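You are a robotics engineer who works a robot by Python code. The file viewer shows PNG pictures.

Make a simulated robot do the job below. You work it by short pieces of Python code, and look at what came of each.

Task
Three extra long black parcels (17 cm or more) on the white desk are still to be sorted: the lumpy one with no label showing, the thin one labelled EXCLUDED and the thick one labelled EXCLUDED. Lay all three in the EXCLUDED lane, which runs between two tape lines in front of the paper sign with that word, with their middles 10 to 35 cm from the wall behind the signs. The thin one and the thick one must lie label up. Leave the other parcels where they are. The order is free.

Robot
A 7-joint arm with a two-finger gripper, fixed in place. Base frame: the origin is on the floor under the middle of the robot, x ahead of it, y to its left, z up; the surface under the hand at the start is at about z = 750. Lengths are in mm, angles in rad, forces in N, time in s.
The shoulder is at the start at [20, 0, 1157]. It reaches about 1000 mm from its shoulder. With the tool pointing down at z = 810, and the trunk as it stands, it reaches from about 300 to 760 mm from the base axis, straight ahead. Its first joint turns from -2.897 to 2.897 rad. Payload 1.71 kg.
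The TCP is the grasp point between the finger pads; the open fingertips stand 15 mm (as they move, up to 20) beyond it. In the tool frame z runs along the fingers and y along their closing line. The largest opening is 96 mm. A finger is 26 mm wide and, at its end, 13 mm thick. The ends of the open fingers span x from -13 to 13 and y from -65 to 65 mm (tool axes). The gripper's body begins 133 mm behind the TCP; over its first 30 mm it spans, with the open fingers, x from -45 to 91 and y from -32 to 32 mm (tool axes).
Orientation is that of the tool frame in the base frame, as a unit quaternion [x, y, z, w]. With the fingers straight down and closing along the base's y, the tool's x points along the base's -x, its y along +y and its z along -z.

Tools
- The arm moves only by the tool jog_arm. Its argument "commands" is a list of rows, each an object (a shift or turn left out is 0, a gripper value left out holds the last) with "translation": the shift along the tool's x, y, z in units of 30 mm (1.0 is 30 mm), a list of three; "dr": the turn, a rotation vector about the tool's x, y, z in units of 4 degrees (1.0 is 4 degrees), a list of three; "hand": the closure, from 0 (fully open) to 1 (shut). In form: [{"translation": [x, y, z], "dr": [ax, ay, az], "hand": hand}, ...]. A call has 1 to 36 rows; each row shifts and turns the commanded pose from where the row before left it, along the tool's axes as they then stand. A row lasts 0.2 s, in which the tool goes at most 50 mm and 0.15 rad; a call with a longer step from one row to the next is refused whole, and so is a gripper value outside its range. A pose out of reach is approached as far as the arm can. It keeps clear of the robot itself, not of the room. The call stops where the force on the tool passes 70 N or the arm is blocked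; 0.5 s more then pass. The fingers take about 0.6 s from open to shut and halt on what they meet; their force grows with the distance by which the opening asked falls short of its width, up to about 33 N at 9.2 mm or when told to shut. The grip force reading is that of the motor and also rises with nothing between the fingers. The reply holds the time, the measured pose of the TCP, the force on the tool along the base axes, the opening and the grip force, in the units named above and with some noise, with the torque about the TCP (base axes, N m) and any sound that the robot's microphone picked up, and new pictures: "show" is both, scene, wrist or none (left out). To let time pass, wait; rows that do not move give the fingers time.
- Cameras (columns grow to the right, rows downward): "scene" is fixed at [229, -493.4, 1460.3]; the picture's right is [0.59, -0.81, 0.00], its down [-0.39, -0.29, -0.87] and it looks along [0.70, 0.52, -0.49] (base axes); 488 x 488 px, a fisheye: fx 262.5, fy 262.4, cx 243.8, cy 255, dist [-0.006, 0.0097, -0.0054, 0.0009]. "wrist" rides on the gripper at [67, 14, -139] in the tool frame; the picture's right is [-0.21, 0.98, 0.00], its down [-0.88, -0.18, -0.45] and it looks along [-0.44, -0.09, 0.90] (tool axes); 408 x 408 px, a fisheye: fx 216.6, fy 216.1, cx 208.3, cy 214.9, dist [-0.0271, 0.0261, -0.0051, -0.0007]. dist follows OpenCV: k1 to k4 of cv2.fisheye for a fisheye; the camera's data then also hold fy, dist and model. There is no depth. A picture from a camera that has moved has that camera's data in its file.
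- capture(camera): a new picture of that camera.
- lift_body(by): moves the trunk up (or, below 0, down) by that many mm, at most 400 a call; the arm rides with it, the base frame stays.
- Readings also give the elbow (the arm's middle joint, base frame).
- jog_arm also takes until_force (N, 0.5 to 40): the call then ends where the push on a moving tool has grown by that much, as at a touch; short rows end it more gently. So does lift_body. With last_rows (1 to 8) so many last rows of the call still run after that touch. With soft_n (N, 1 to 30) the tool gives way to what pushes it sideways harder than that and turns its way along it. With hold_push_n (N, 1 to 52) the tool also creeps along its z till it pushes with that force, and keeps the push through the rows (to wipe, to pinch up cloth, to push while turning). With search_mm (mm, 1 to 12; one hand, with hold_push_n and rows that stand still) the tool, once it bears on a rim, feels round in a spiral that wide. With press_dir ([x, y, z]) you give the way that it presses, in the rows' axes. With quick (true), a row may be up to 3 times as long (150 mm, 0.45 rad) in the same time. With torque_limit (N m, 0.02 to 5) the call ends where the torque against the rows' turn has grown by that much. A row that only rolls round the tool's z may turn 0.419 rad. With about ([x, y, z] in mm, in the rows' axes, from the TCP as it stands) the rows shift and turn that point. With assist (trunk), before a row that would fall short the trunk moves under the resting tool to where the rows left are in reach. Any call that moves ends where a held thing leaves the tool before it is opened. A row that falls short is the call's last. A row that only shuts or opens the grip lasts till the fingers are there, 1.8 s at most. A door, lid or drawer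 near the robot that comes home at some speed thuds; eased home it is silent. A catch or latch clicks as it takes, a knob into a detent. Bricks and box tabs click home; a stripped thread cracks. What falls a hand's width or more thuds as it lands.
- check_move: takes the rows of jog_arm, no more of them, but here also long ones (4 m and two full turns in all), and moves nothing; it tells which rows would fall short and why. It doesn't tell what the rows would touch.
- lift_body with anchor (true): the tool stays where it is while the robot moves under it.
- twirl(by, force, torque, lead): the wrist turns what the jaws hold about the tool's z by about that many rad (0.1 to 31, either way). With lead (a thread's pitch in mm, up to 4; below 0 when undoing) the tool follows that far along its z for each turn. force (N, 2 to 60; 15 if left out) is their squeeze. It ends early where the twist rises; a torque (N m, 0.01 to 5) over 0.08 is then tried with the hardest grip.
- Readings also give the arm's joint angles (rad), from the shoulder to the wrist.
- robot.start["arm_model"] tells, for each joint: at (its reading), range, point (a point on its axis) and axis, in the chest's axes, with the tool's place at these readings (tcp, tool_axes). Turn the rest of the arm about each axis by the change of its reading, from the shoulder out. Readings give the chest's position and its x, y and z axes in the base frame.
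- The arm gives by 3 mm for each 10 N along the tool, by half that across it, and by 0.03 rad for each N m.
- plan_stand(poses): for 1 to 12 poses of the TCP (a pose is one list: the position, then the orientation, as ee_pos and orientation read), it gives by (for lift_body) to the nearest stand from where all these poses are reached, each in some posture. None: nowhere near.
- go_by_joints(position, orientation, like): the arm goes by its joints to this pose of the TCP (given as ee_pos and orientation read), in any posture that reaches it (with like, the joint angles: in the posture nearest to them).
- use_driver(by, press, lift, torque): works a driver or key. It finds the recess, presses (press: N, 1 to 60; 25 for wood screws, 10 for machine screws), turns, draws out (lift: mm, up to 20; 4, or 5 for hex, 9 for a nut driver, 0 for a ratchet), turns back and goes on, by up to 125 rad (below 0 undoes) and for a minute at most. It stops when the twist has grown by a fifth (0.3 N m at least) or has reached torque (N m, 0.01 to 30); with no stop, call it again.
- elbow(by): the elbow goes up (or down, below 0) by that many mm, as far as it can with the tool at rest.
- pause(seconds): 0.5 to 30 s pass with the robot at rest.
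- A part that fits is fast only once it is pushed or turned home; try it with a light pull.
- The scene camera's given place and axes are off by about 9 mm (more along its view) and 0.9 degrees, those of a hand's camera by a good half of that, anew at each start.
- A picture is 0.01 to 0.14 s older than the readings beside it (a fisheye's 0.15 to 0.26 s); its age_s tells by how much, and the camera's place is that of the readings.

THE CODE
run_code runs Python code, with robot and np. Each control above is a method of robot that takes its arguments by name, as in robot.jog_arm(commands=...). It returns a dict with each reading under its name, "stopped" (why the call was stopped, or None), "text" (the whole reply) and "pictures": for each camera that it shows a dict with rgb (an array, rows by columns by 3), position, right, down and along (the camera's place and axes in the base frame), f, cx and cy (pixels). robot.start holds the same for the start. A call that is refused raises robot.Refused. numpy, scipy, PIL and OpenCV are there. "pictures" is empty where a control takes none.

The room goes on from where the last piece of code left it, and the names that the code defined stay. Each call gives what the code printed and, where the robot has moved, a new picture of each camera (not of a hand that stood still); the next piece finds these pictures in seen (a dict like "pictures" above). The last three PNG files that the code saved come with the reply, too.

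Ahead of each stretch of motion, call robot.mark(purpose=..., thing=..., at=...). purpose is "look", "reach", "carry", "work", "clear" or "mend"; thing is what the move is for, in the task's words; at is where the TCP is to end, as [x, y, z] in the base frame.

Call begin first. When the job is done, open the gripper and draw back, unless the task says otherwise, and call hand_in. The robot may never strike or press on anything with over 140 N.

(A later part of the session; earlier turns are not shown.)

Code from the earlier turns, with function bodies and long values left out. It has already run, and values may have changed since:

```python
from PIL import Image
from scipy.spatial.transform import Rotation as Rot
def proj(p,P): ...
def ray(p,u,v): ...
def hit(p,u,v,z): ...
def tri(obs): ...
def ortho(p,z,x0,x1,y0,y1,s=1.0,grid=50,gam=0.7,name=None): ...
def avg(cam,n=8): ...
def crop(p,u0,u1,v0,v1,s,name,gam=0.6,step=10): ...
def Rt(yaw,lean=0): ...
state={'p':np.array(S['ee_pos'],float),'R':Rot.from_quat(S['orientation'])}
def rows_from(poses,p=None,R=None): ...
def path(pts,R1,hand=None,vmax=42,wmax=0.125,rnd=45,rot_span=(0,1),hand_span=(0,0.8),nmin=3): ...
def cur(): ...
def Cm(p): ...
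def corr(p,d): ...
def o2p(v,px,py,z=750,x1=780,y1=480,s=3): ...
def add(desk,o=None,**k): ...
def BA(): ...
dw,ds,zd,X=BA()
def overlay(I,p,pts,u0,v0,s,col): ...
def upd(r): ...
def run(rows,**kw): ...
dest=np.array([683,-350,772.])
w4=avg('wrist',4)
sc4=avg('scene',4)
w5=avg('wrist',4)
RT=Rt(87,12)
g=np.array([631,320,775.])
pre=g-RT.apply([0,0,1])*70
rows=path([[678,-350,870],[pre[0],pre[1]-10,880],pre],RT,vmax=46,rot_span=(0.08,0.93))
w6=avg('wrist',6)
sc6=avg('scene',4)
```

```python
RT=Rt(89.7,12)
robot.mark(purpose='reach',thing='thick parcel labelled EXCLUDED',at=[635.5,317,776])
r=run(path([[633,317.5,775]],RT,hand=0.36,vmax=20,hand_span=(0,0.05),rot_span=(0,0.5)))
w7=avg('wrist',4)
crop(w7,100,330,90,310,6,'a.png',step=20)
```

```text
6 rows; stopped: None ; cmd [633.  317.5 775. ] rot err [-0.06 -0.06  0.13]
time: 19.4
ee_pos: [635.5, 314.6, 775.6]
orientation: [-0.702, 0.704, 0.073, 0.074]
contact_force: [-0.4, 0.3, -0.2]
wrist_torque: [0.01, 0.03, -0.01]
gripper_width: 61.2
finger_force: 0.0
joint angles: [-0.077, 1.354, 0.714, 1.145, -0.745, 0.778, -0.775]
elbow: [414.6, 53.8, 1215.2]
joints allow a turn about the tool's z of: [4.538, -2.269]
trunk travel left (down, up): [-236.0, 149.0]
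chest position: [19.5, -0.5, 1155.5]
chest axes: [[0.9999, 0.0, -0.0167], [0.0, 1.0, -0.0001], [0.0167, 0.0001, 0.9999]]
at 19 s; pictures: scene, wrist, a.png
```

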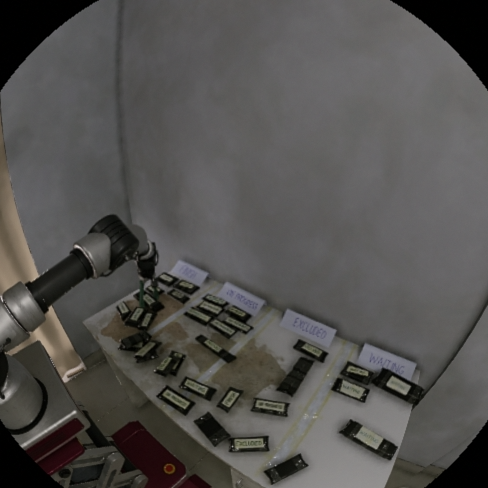

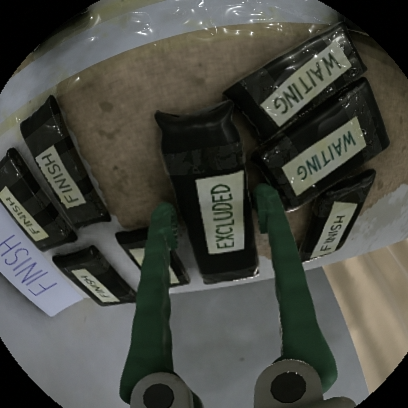

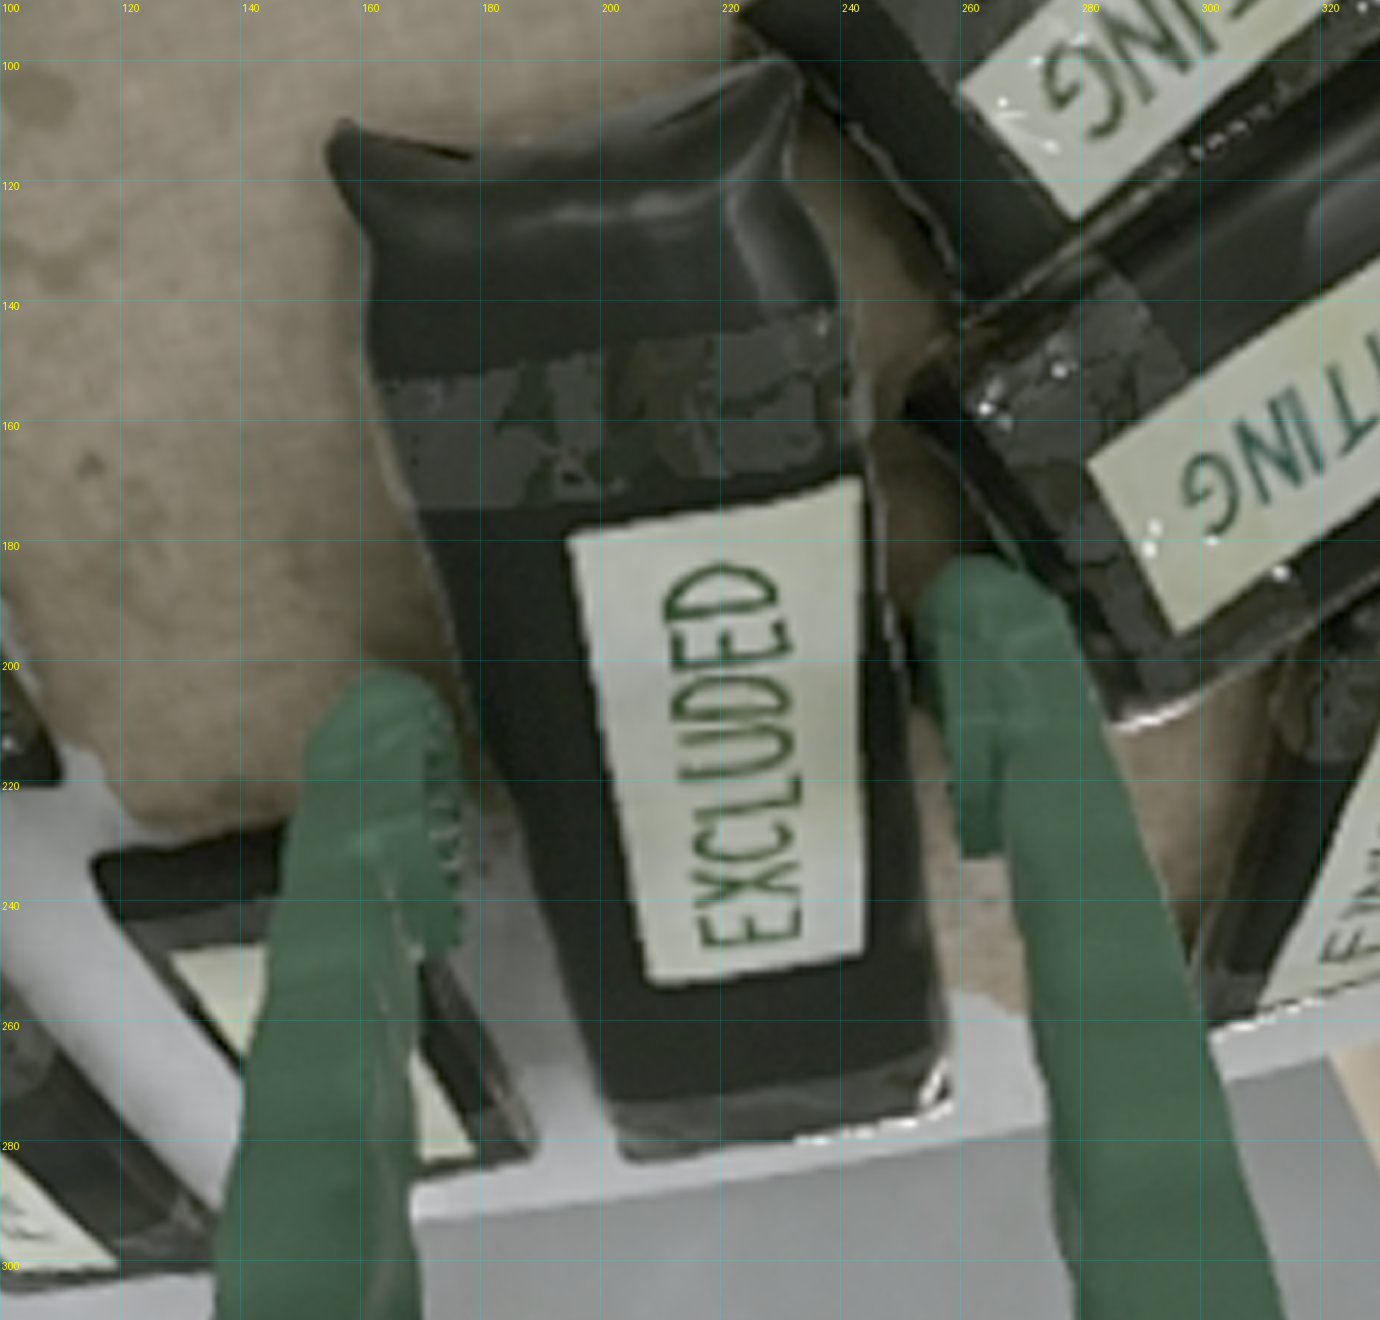

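```python
r=run([{'hand':0.63}])
assert 42<state['w']<54 and r['finger_force']>20
zpick=state['mp'][2];w8=avg('wrist',3)
rows=path([[633,317.5,875],[687,-266,875],[687,-266,797]],Rt(0,12),vmax=46,rot_span=(0.08,0.9))
print(robot.check_move(commands=rows)['text'])
robot.mark(purpose='carry',thing='thick parcel labelled EXCLUDED',at=[690,-267,775])
r=run(rows)
w9=avg('wrist',4);sc9=avg('scene',4)
A=crop(w8,130,290,90,310,4,'a.png',step=20);B=crop(w9,130,290,90,310,4,'a.png',step=20)
Image.fromarray(np.hstack([A,B])).save('a.png')
ortho(corr(w9,dw),755,480,980,-500,60,2.4,name='b.png',gam=0.8)
```

```text
1 rows; stopped: None ; cmd [633.  317.5 775. ] rot err [-0.15  0.03  0.06]
time: 19.9
ee_pos: [635.3, 314.2, 775.9]
orientation: [-0.702, 0.705, 0.073, 0.073]
contact_force: [0.1, 0.0, 0.6]
mean force: [0.12, -0.01, 0.1]
wrist_torque: [-0.02, 0.01, -0.02]
gripper_width: 52.3
finger_force: 32.4
joint angles: [-0.075, 1.354, 0.716, 1.145, -0.744, 0.782, -0.775]
elbow: [413.1, 53.6, 1215.9]
joints allow a turn about the tool's z of: [4.538, -2.269]
trunk travel left (down, up): [-236.0, 149.0]
chest position: [19.5, -0.5, 1155.5]
chest axes: [[0.9999, 0.0, -0.0168], [0.0, 1.0, -0.0001], [0.0168, 0.0001, 0.9999]]
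every row is in reach
19 rows; stopped: None ; cmd [ 687. -266.  797.] rot err [-0.35 -0.06  0.08]
time: 24.2
ee_pos: [690.3, -269.2, 800.1]
orientation: [-0.001, 0.994, -0.003, 0.105]
contact_force: [-0.1, -0.7, -1.3]
wrist_torque: [0.04, -0.01, -0.03]
gripper_width: 52.3
finger_force: 32.9
joint angles: [0.625, 1.232, 0.414, 1.154, -0.489, 0.63, -0.147]
elbow: [344.0, -217.0, 1256.0]
joints allow a turn about the tool's z of: [3.84, -3.142]
trunk travel left (down, up): [-236.0, 149.0]
chest position: [19.4, -0.8, 1155.6]
chest axes: [[0.9999, 0.0, -0.0167], [0.0, 1.0, 0.0002], [0.0167, -0.0002, 0.9999]]
at 24 s; pictures: scene, wrist, a.png, b.png
```

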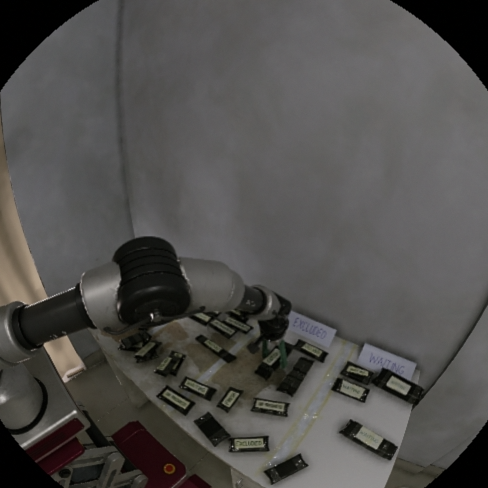

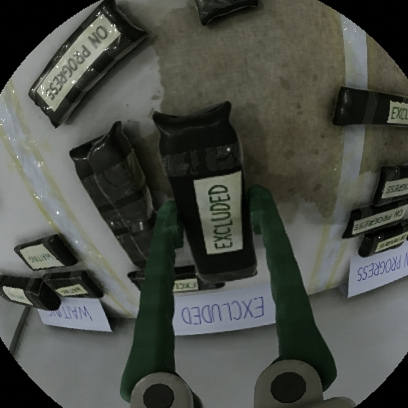

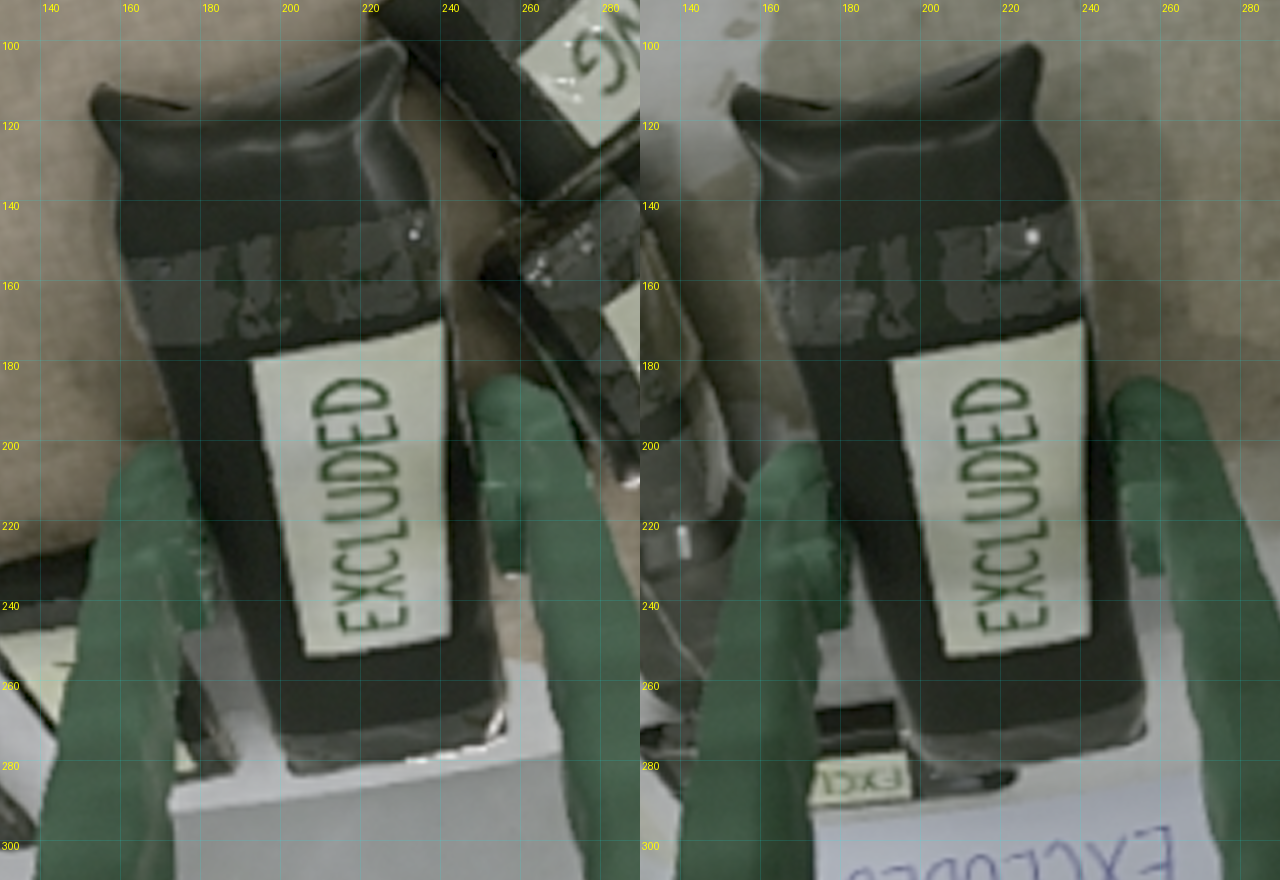

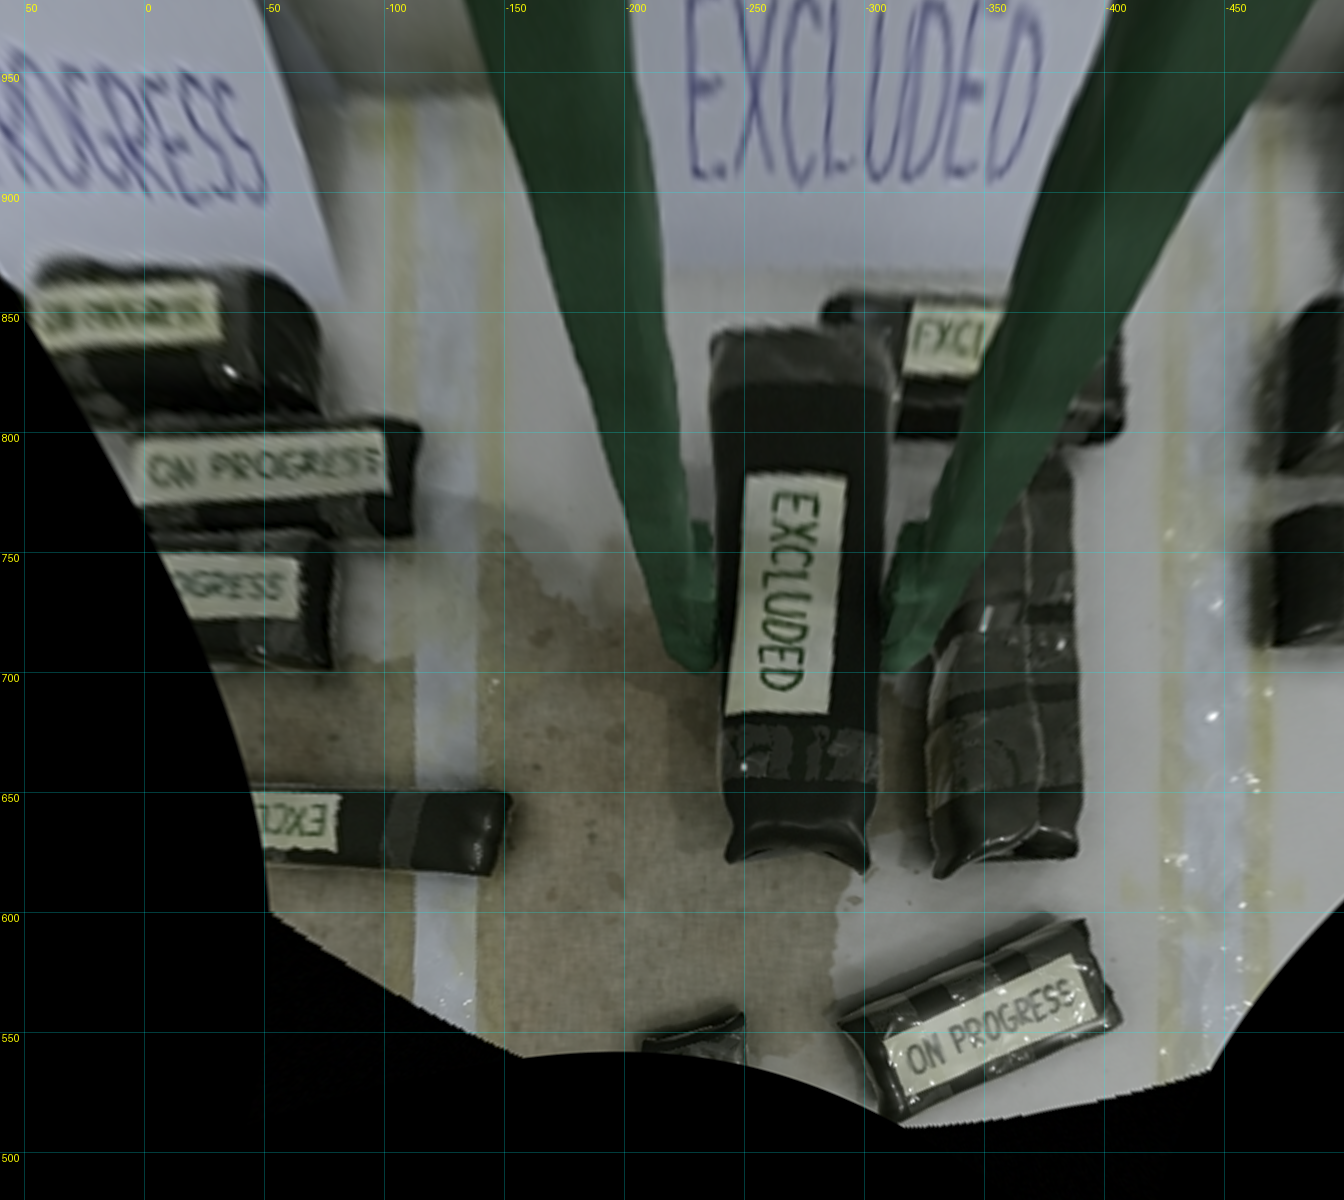

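```python
robot.mark(purpose='carry',thing='thick parcel labelled EXCLUDED',at=[689,-269,775])
r=run(path([state['p']+[-1,0,-24.5]],Rt(0,12),vmax=12),until_force=4)
w10=avg('wrist',4)
crop(w10,100,400,60,320,4,'a.png',step=20)
ortho(corr(w9,dw),763,570,700,-180,40,6,name='b.png',gam=0.6,grid=10)
```

```text
4 rows; stopped: None ; cmd [ 686.  -266.   772.5] rot err [-0.35 -0.06  0.08]
time: 25.8
ee_pos: [689.0, -267.6, 774.6]
orientation: [-0.001, 0.994, -0.003, 0.105]
contact_force: [0.0, -0.6, 1.5]
wrist_torque: [0.01, 0.04, -0.01]
gripper_width: 52.3
finger_force: 32.6
joint angles: [0.616, 1.271, 0.4, 1.145, -0.494, 0.597, -0.145]
elbow: [351.7, -216.4, 1243.0]
joints allow a turn about the tool's z of: [3.84, -3.142]
trunk travel left (down, up): [-236.0, 149.0]
chest position: [19.4, -0.6, 1155.6]
chest axes: [[0.9999, 0.0, -0.0167], [0.0, 1.0, 0.0], [0.0167, 0.0, 0.9999]]
at 26 s; pictures: scene, wrist, a.png, b.png
```

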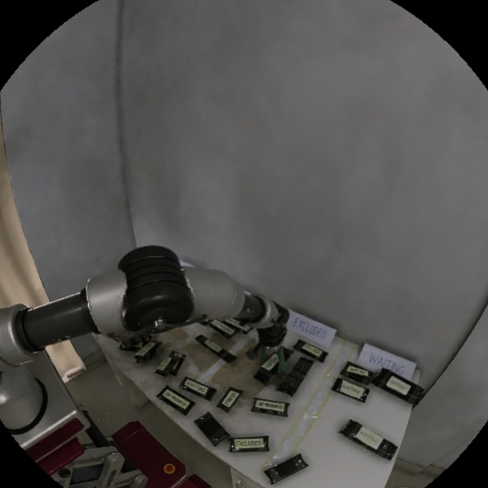

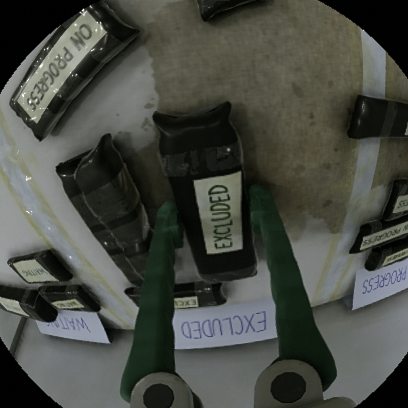

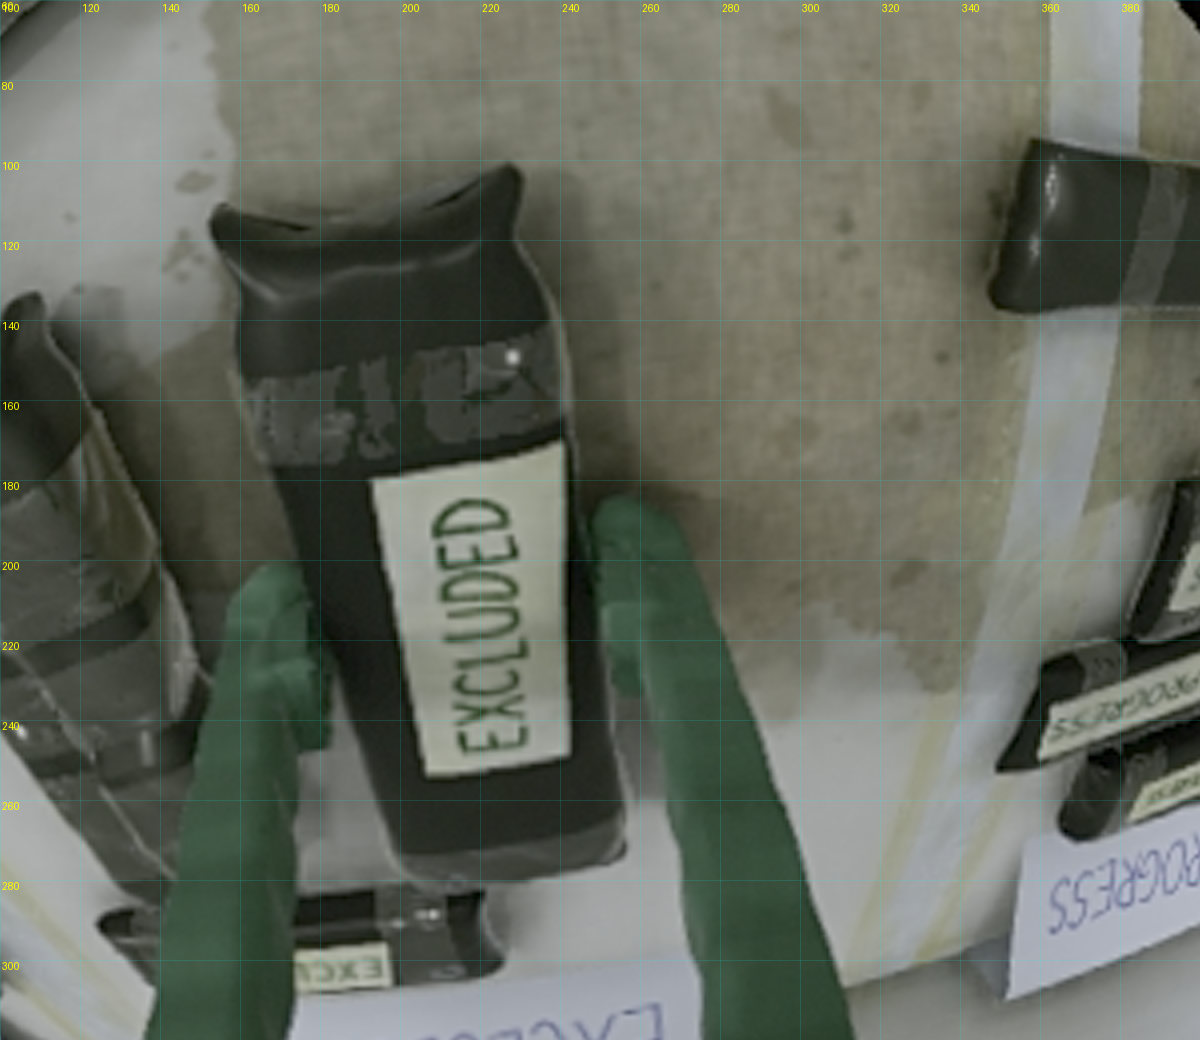

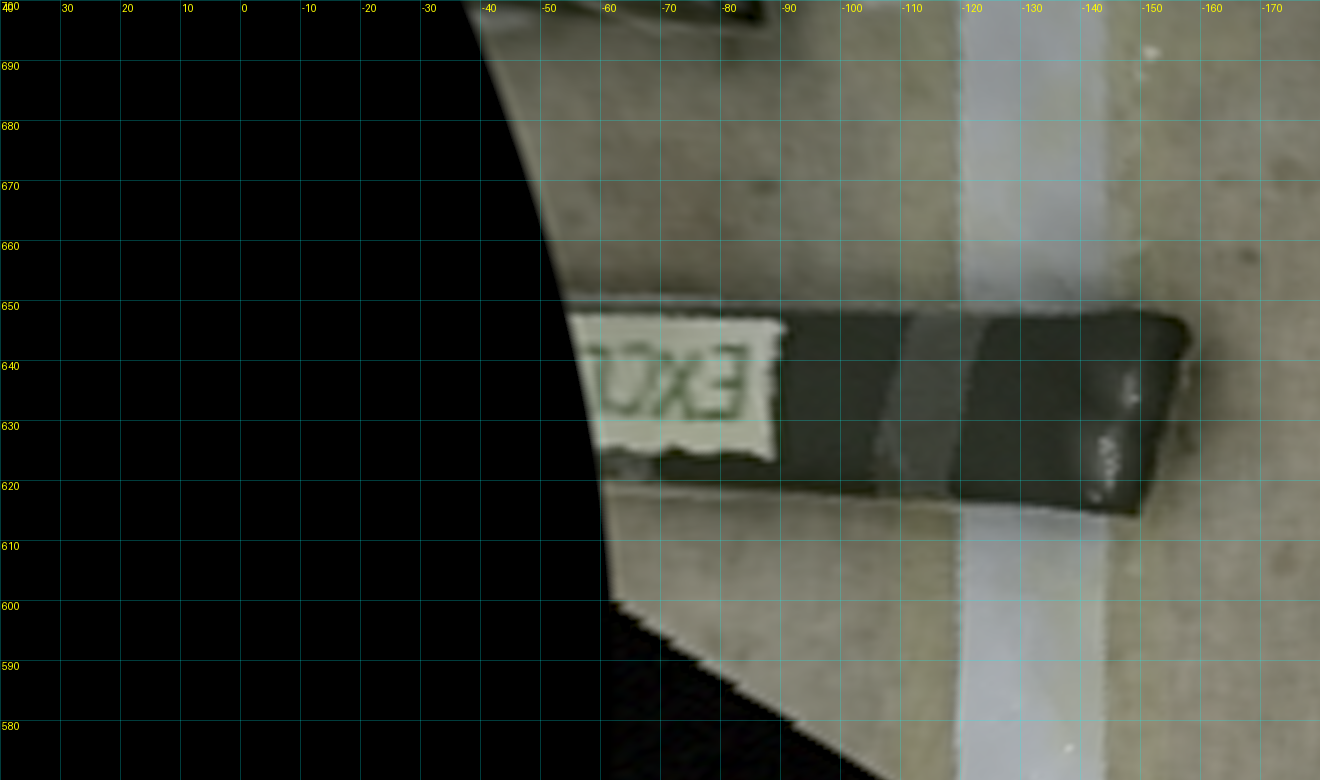

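```python
robot.mark(purpose='clear',thing='thick parcel labelled EXCLUDED',at=[689,-268,775])
r=run([{'hand':0.33}])
assert state['w']>60
RN=Rt(88,6)
g=np.array([634.5,-66,771.]);pre=g-RN.apply([0,0,1])*50-[2.5,0,0]
rows=path([[683,-266,855],[pre[0],pre[1]-8,855],pre],RN,hand=0.46,vmax=40,wmax=0.14,rot_span=(0.14,0.99),hand_span=(0.4,0.8),rnd=35)
print(robot.check_move(commands=rows)['text'])
robot.mark(purpose='reach',thing='thin parcel labelled EXCLUDED',at=g.tolist())
r=run(rows)
w11=avg('wrist',6);sc11=avg('scene',4)
crop(w11,40,380,40,380,4,'a.png',step=20)
ortho(corr(w11,dw),763,570,700,-180,40,6,name='b.png',gam=0.6,grid=10)
```

```text
1 rows; stopped: None ; cmd [ 686.  -266.   772.5] rot err [-0.25  0.07  0.2 ]
time: 26.5
ee_pos: [687.7, -267.0, 773.2]
orientation: [-0.002, 0.995, -0.002, 0.104]
contact_force: [-0.2, -0.1, 0.7]
mean force: [-0.02, -0.31, 0.05]
wrist_torque: [0.03, 0.03, -0.01]
gripper_width: 64.3
finger_force: 0.1
joint angles: [0.616, 1.272, 0.4, 1.145, -0.492, 0.599, -0.145]
elbow: [351.6, -216.8, 1239.0]
joints allow a turn about the tool's z of: [3.84, -3.142]
trunk travel left (down, up): [-236.0, 149.0]
chest position: [19.4, -0.6, 1155.6]
chest axes: [[0.9999, 0.0, -0.0167], [0.0, 1.0, 0.0], [0.0167, 0.0, 0.9999]]
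every row is in reach
16 rows; stopped: None ; cmd [631.8 -71.2 820.7] rot err [0.08 0.02 0.05]
time: 30.2
ee_pos: [633.3, -73.0, 821.7]
orientation: [-0.694, 0.718, 0.037, 0.038]
contact_force: [0.1, -0.7, 0.2]
wrist_torque: [0.0, -0.02, 0.02]
gripper_width: 53.8
finger_force: 0.2
joint angles: [0.583, 1.173, 0.721, 1.452, -0.798, 0.813, -1.175]
elbow: [352.9, -189.4, 1287.3]
joints allow a turn about the tool's z of: [5.411, -1.92]
trunk travel left (down, up): [-236.0, 149.0]
chest position: [19.4, -0.7, 1156.2]
chest axes: [[0.9999, 0.0, -0.0167], [0.0, 1.0, 0.0001], [0.0167, -0.0001, 0.9999]]
at 30 s; pictures: scene, wrist, a.png, b.png
```

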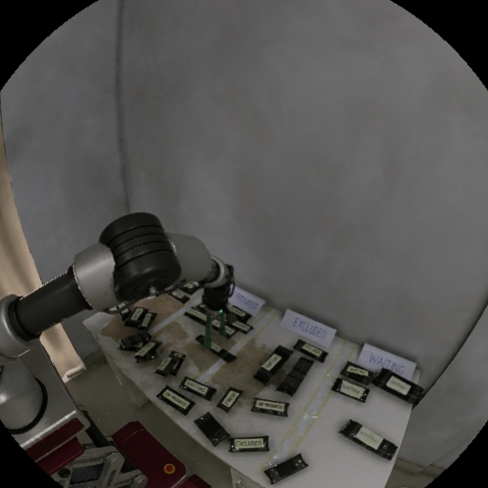

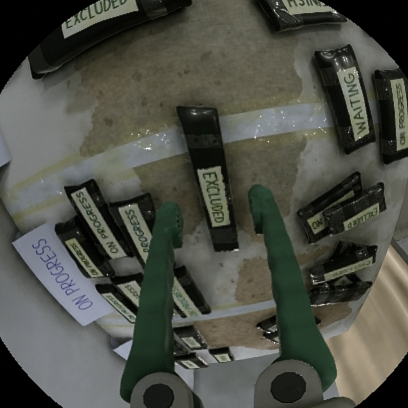

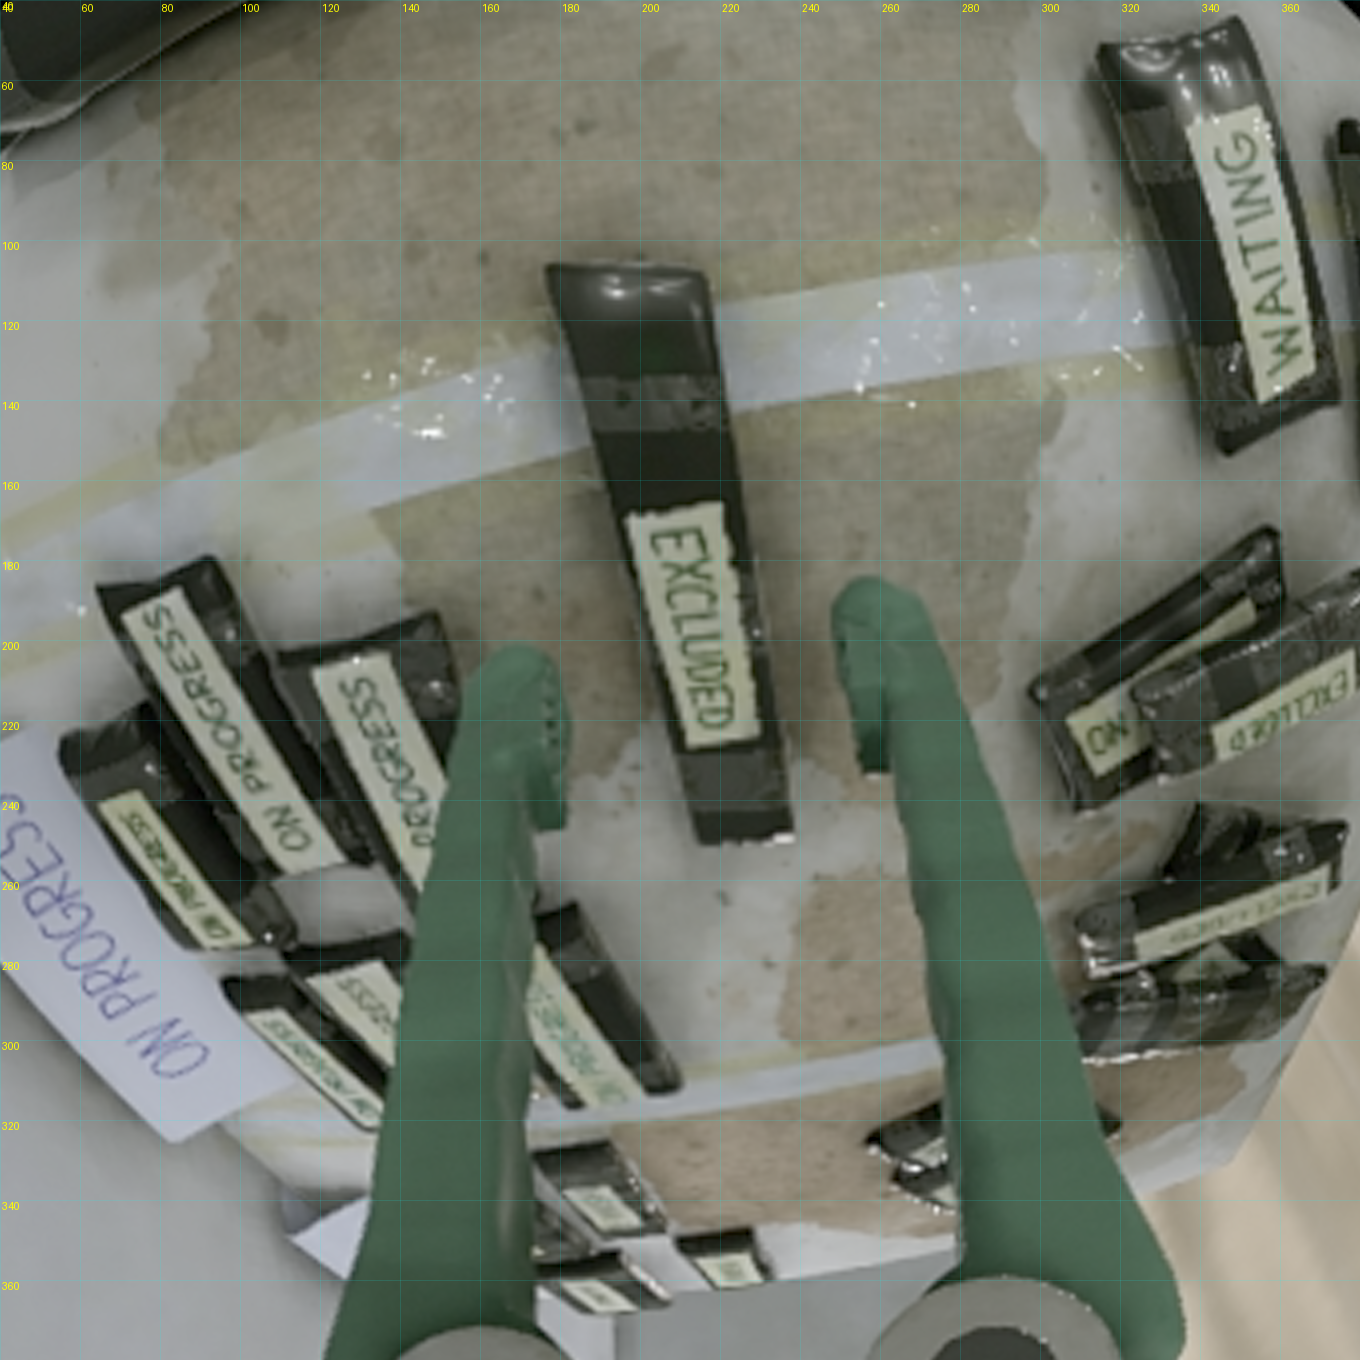

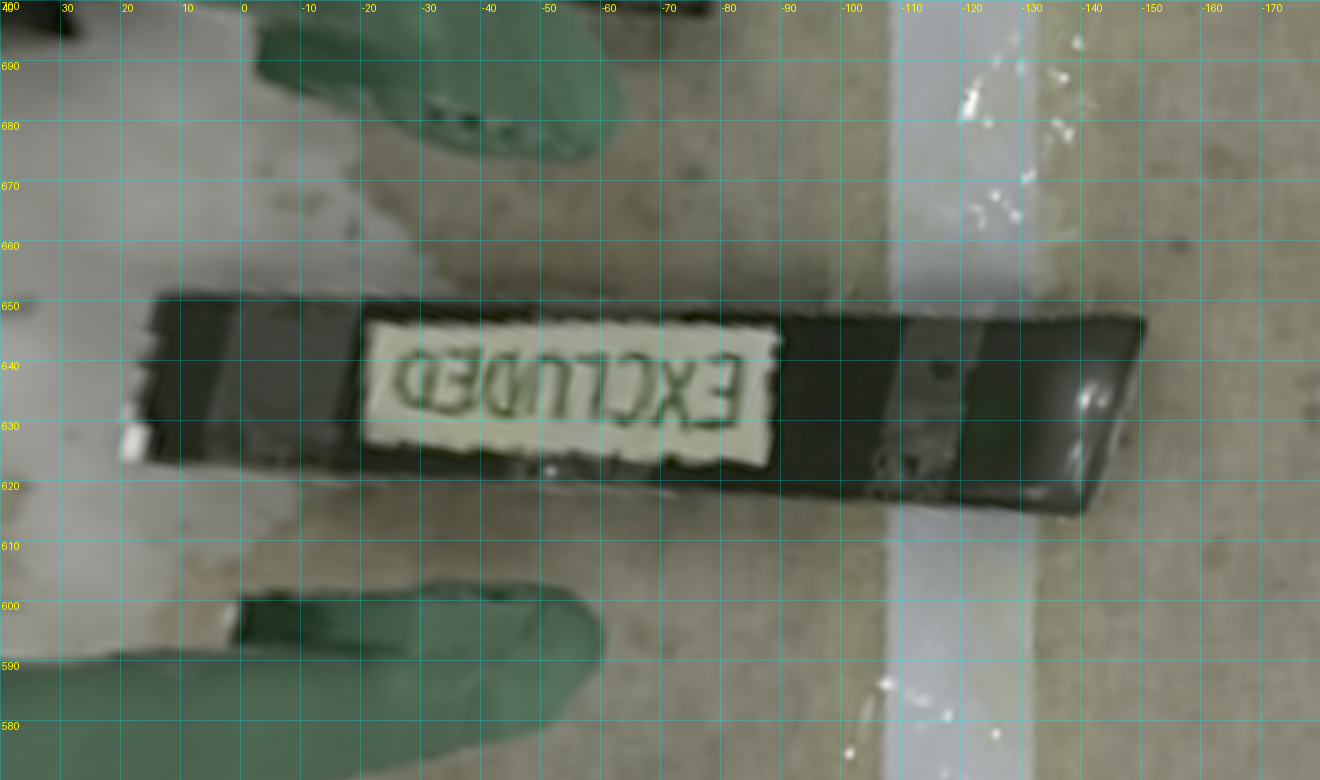

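```python
RN=Rt(87.8,6)
robot.mark(purpose='reach',thing='thin parcel labelled EXCLUDED',at=[634.5,-66,771.5])
r=run(path([[632.8,-64,770.8]],RN,vmax=18))
assert abs(r['contact_force'][2])<4
r=run([{'hand':0.78}])
zpick=state['mp'][2]
w12=avg('wrist',4)
crop(w12,120,300,90,310,6,'a.png',step=20)
```

```text
6 rows; stopped: None ; cmd [632.8 -64.  770.8] rot err [0.16 0.11 0.1 ]
time: 31.8
ee_pos: [635.0, -64.9, 770.7]
orientation: [-0.693, 0.719, 0.038, 0.038]
contact_force: [0.4, 0.5, 0.1]
wrist_torque: [0.0, 0.01, -0.03]
gripper_width: 53.8
finger_force: 0.1
joint angles: [0.541, 1.257, 0.672, 1.408, -0.824, 0.754, -1.162]
elbow: [371.4, -181.1, 1253.8]
joints allow a turn about the tool's z of: [5.236, -1.92]
trunk travel left (down, up): [-236.0, 149.0]
chest position: [19.4, -0.6, 1156.2]
chest axes: [[0.9999, 0.0, -0.0167], [0.0, 1.0, 0.0], [0.0167, 0.0, 0.9999]]
1 rows; stopped: None ; cmd [632.8 -64.  770.8] rot err [-0.25 -0.29  0.07]
time: 32.6
ee_pos: [635.0, -64.6, 770.3]
orientation: [-0.693, 0.719, 0.033, 0.038]
contact_force: [0.2, 0.2, -0.1]
mean force: [-0.03, 0.17, -0.03]
wrist_torque: [-0.05, -0.04, -0.01]
gripper_width: 32.5
finger_force: 31.4
joint angles: [0.536, 1.253, 0.665, 1.414, -0.829, 0.747, -1.154]
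elbow: [370.9, -180.2, 1254.2]
joints allow a turn about the tool's z of: [5.236, -1.92]
trunk travel left (down, up): [-236.0, 149.0]
chest position: [19.5, -0.5, 1156.2]
chest axes: [[0.9999, 0.0, -0.0167], [0.0, 1.0, 0.0], [0.0167, 0.0, 0.9999]]
at 33 s; pictures: scene, wrist, a.png
```

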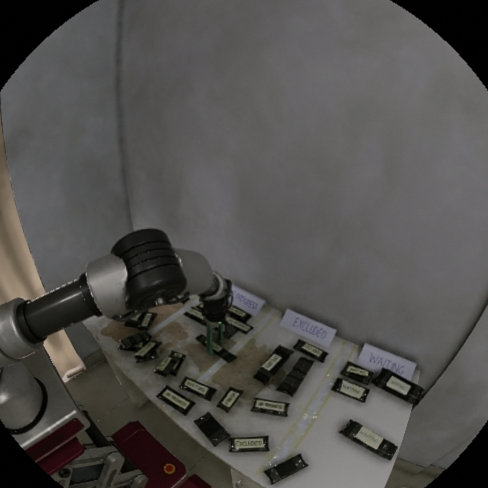

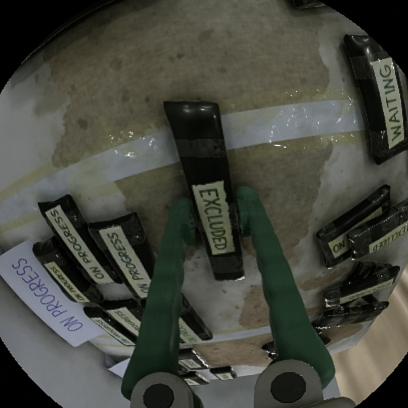

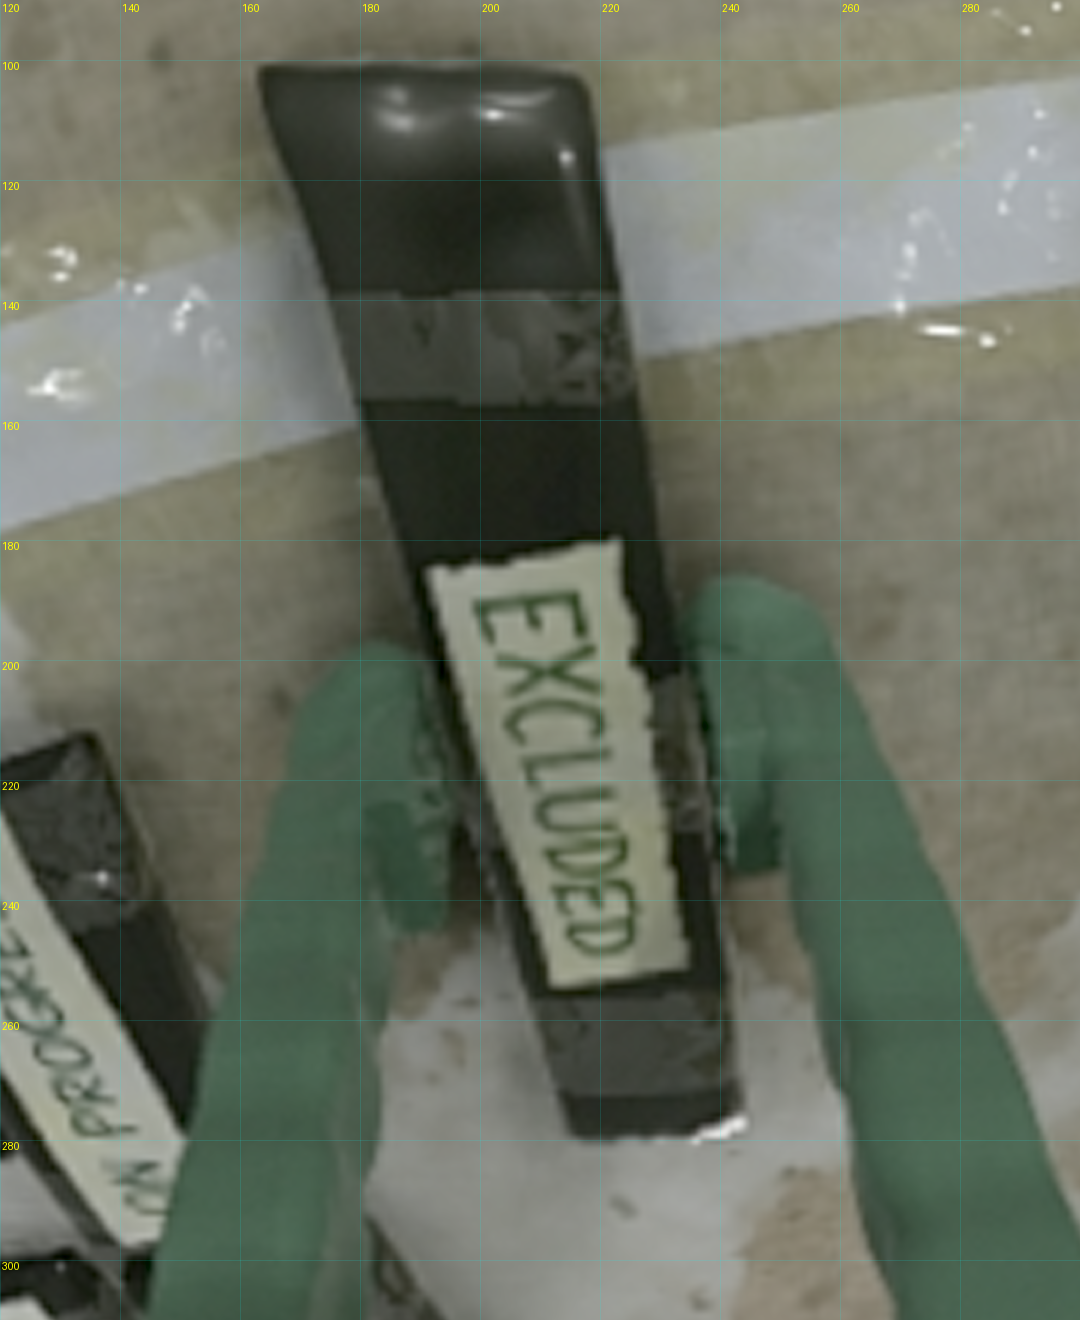

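```python
rows=path([[632.8,-64,840],[691,-193,840],[691,-193,790]],Rt(0,6),vmax=40,wmax=0.145,rot_span=(0.13,0.93),rnd=30)
print(robot.check_move(commands=rows)['text'])
robot.mark(purpose='carry',thing='thin parcel labelled EXCLUDED',at=[693,-195,770])
r=run(rows)
w13=avg('wrist',4)
A=crop(w12,130,290,90,310,4,'a.png',step=20);B=crop(w13,130,290,90,310,4,'a.png',step=20)
Image.fromarray(np.hstack([A,B])).save('a.png')
ortho(corr(w13,dw),755,480,980,-500,60,2.4,name='b.png',gam=0.8)
```

```text
every row is in reach
17 rows; stopped: None ; cmd [ 691. -193.  790.] rot err [-0.22 -0.19 -0.13]
time: 36.5
ee_pos: [691.5, -195.7, 792.4]
orientation: [0.001, 0.999, -0.002, 0.054]
contact_force: [-0.4, -0.8, -0.1]
wrist_torque: [0.0, -0.02, -0.01]
gripper_width: 32.5
finger_force: 31.1
joint angles: [0.476, 1.225, 0.356, 1.155, -0.457, 0.71, -0.031]
elbow: [372.3, -168.4, 1258.9]
joints allow a turn about the tool's z of: [3.665, -3.142]
trunk travel left (down, up): [-236.0, 149.0]
chest position: [19.5, -0.7, 1155.7]
chest axes: [[0.9999, 0.0, -0.0168], [0.0, 1.0, 0.0001], [0.0168, -0.0001, 0.9999]]
at 36 s; pictures: scene, wrist, a.png, b.png
```

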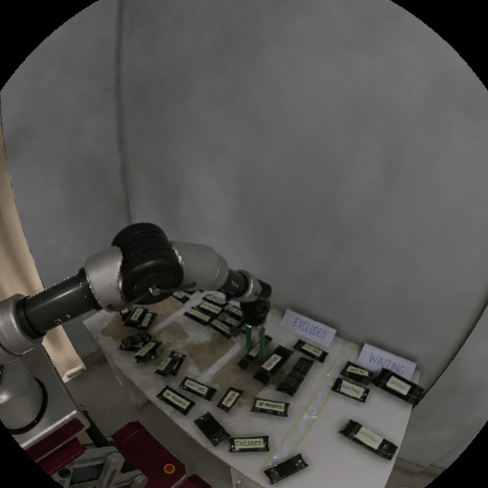

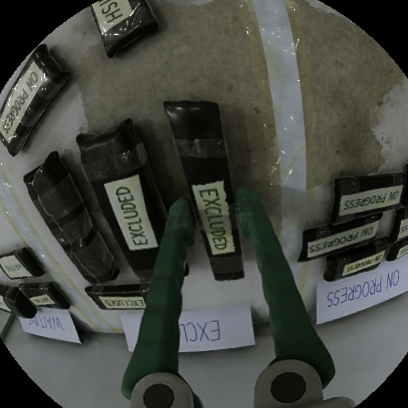

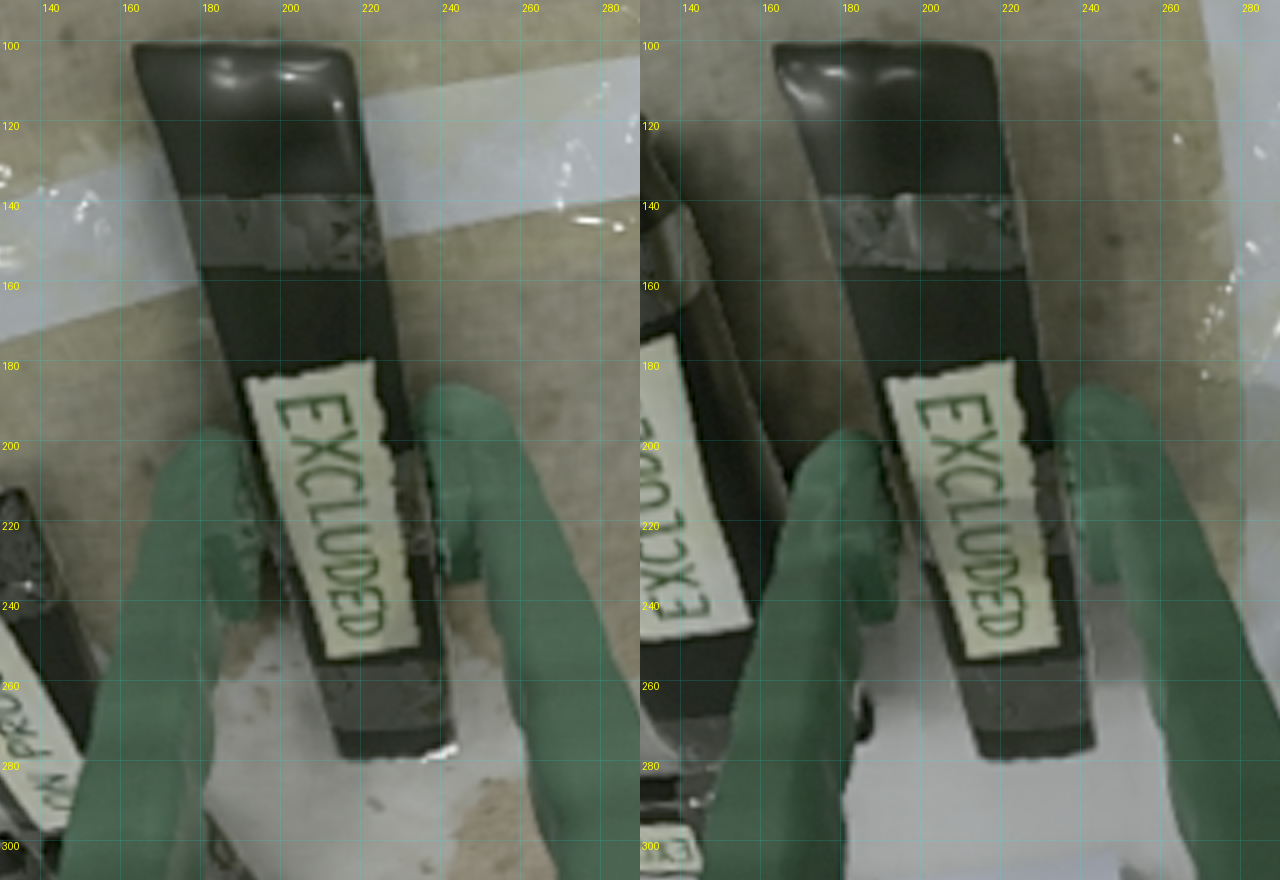

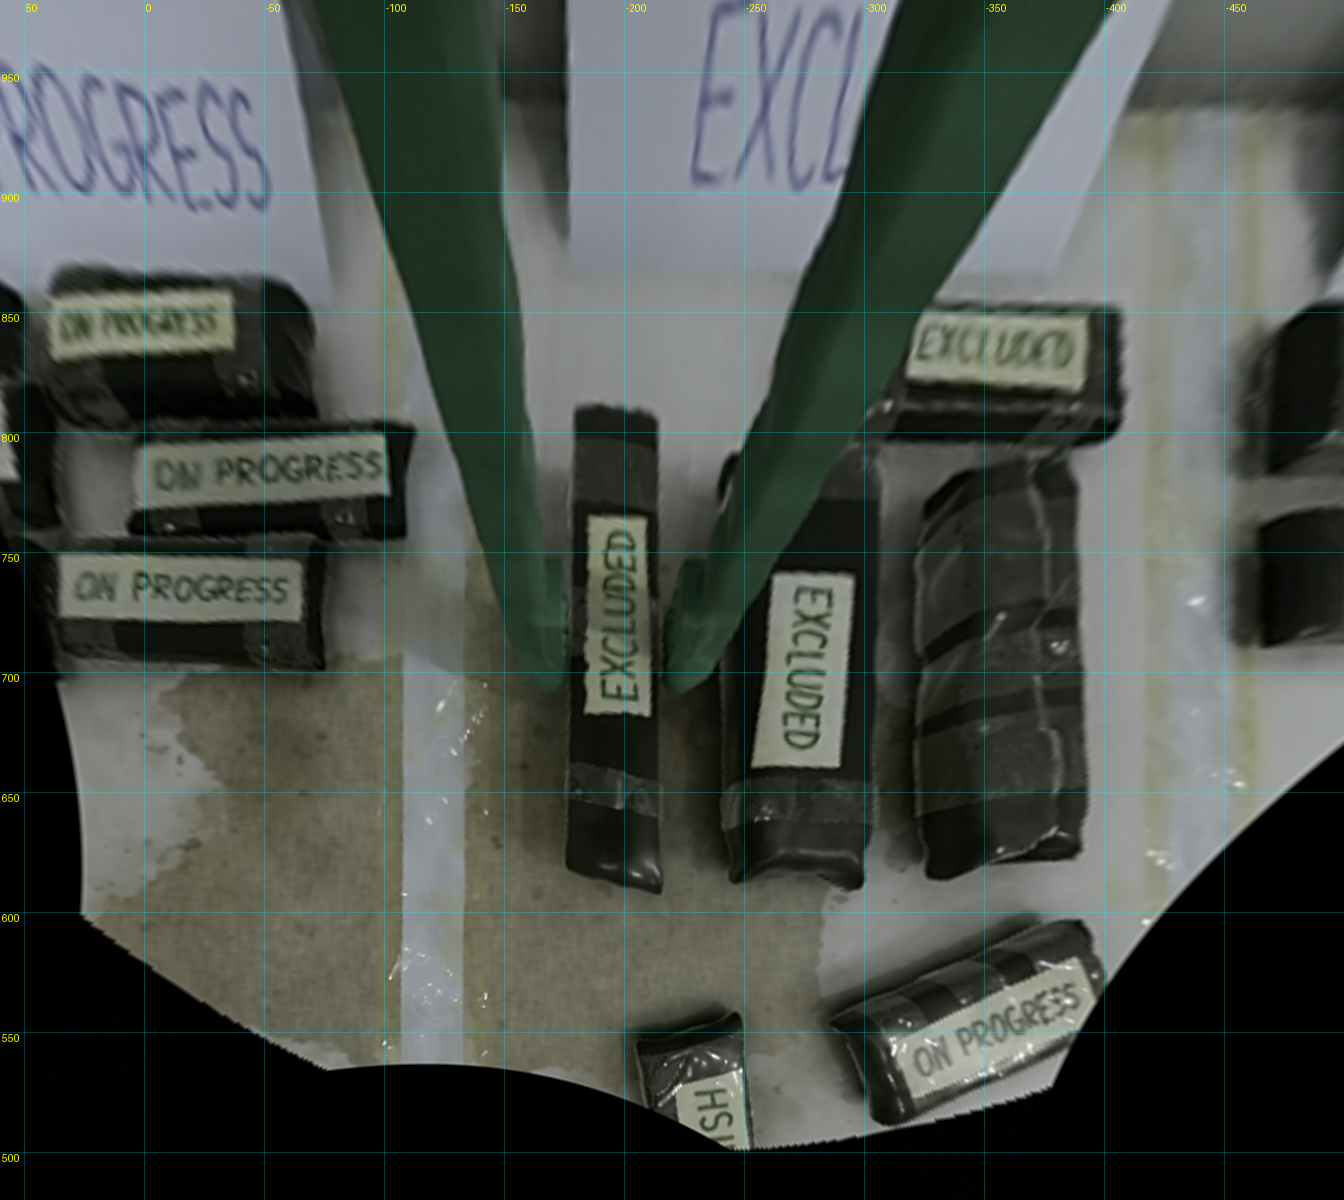

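```python
robot.mark(purpose='carry',thing='thin parcel labelled EXCLUDED',at=[692,-195,770])
r=run(path([state['p']+[0,0,-22]],Rt(0,6),vmax=12),until_force=4)
```

```text
4 rows; stopped: stopped in row 4: the force on the tool changed by as much as was asked; the commanded pose now lies on the row's line, as far along as the tool got ; cmd [ 691.4 -194.3  771.6] rot err [0. 0. 0.]
time: 38.4
ee_pos: [691.4, -194.3, 771.6]
orientation: [0.001, 0.999, -0.002, 0.054]
contact_force: [0.1, 0.1, 1.6]
wrist_torque: [-0.05, 0.06, 0.0]
gripper_width: 32.5
finger_force: 31.5
joint angles: [0.48, 1.267, 0.368, 1.131, -0.49, 0.7, -0.016]
elbow: [379.1, -170.2, 1241.6]
joints allow a turn about the tool's z of: [3.665, -3.142]
trunk travel left (down, up): [-236.0, 150.0]
chest position: [19.4, -0.6, 1155.3]
chest axes: [[0.9999, 0.0, -0.0167], [0.0, 1.0, 0.0], [0.0167, 0.0, 0.9999]]
stopped in row 4: the force on the tool changed by as much as was asked; the commanded pose now lies on the row's line, as far along as the tool got
at 38 s; pictures: scene, wrist
```

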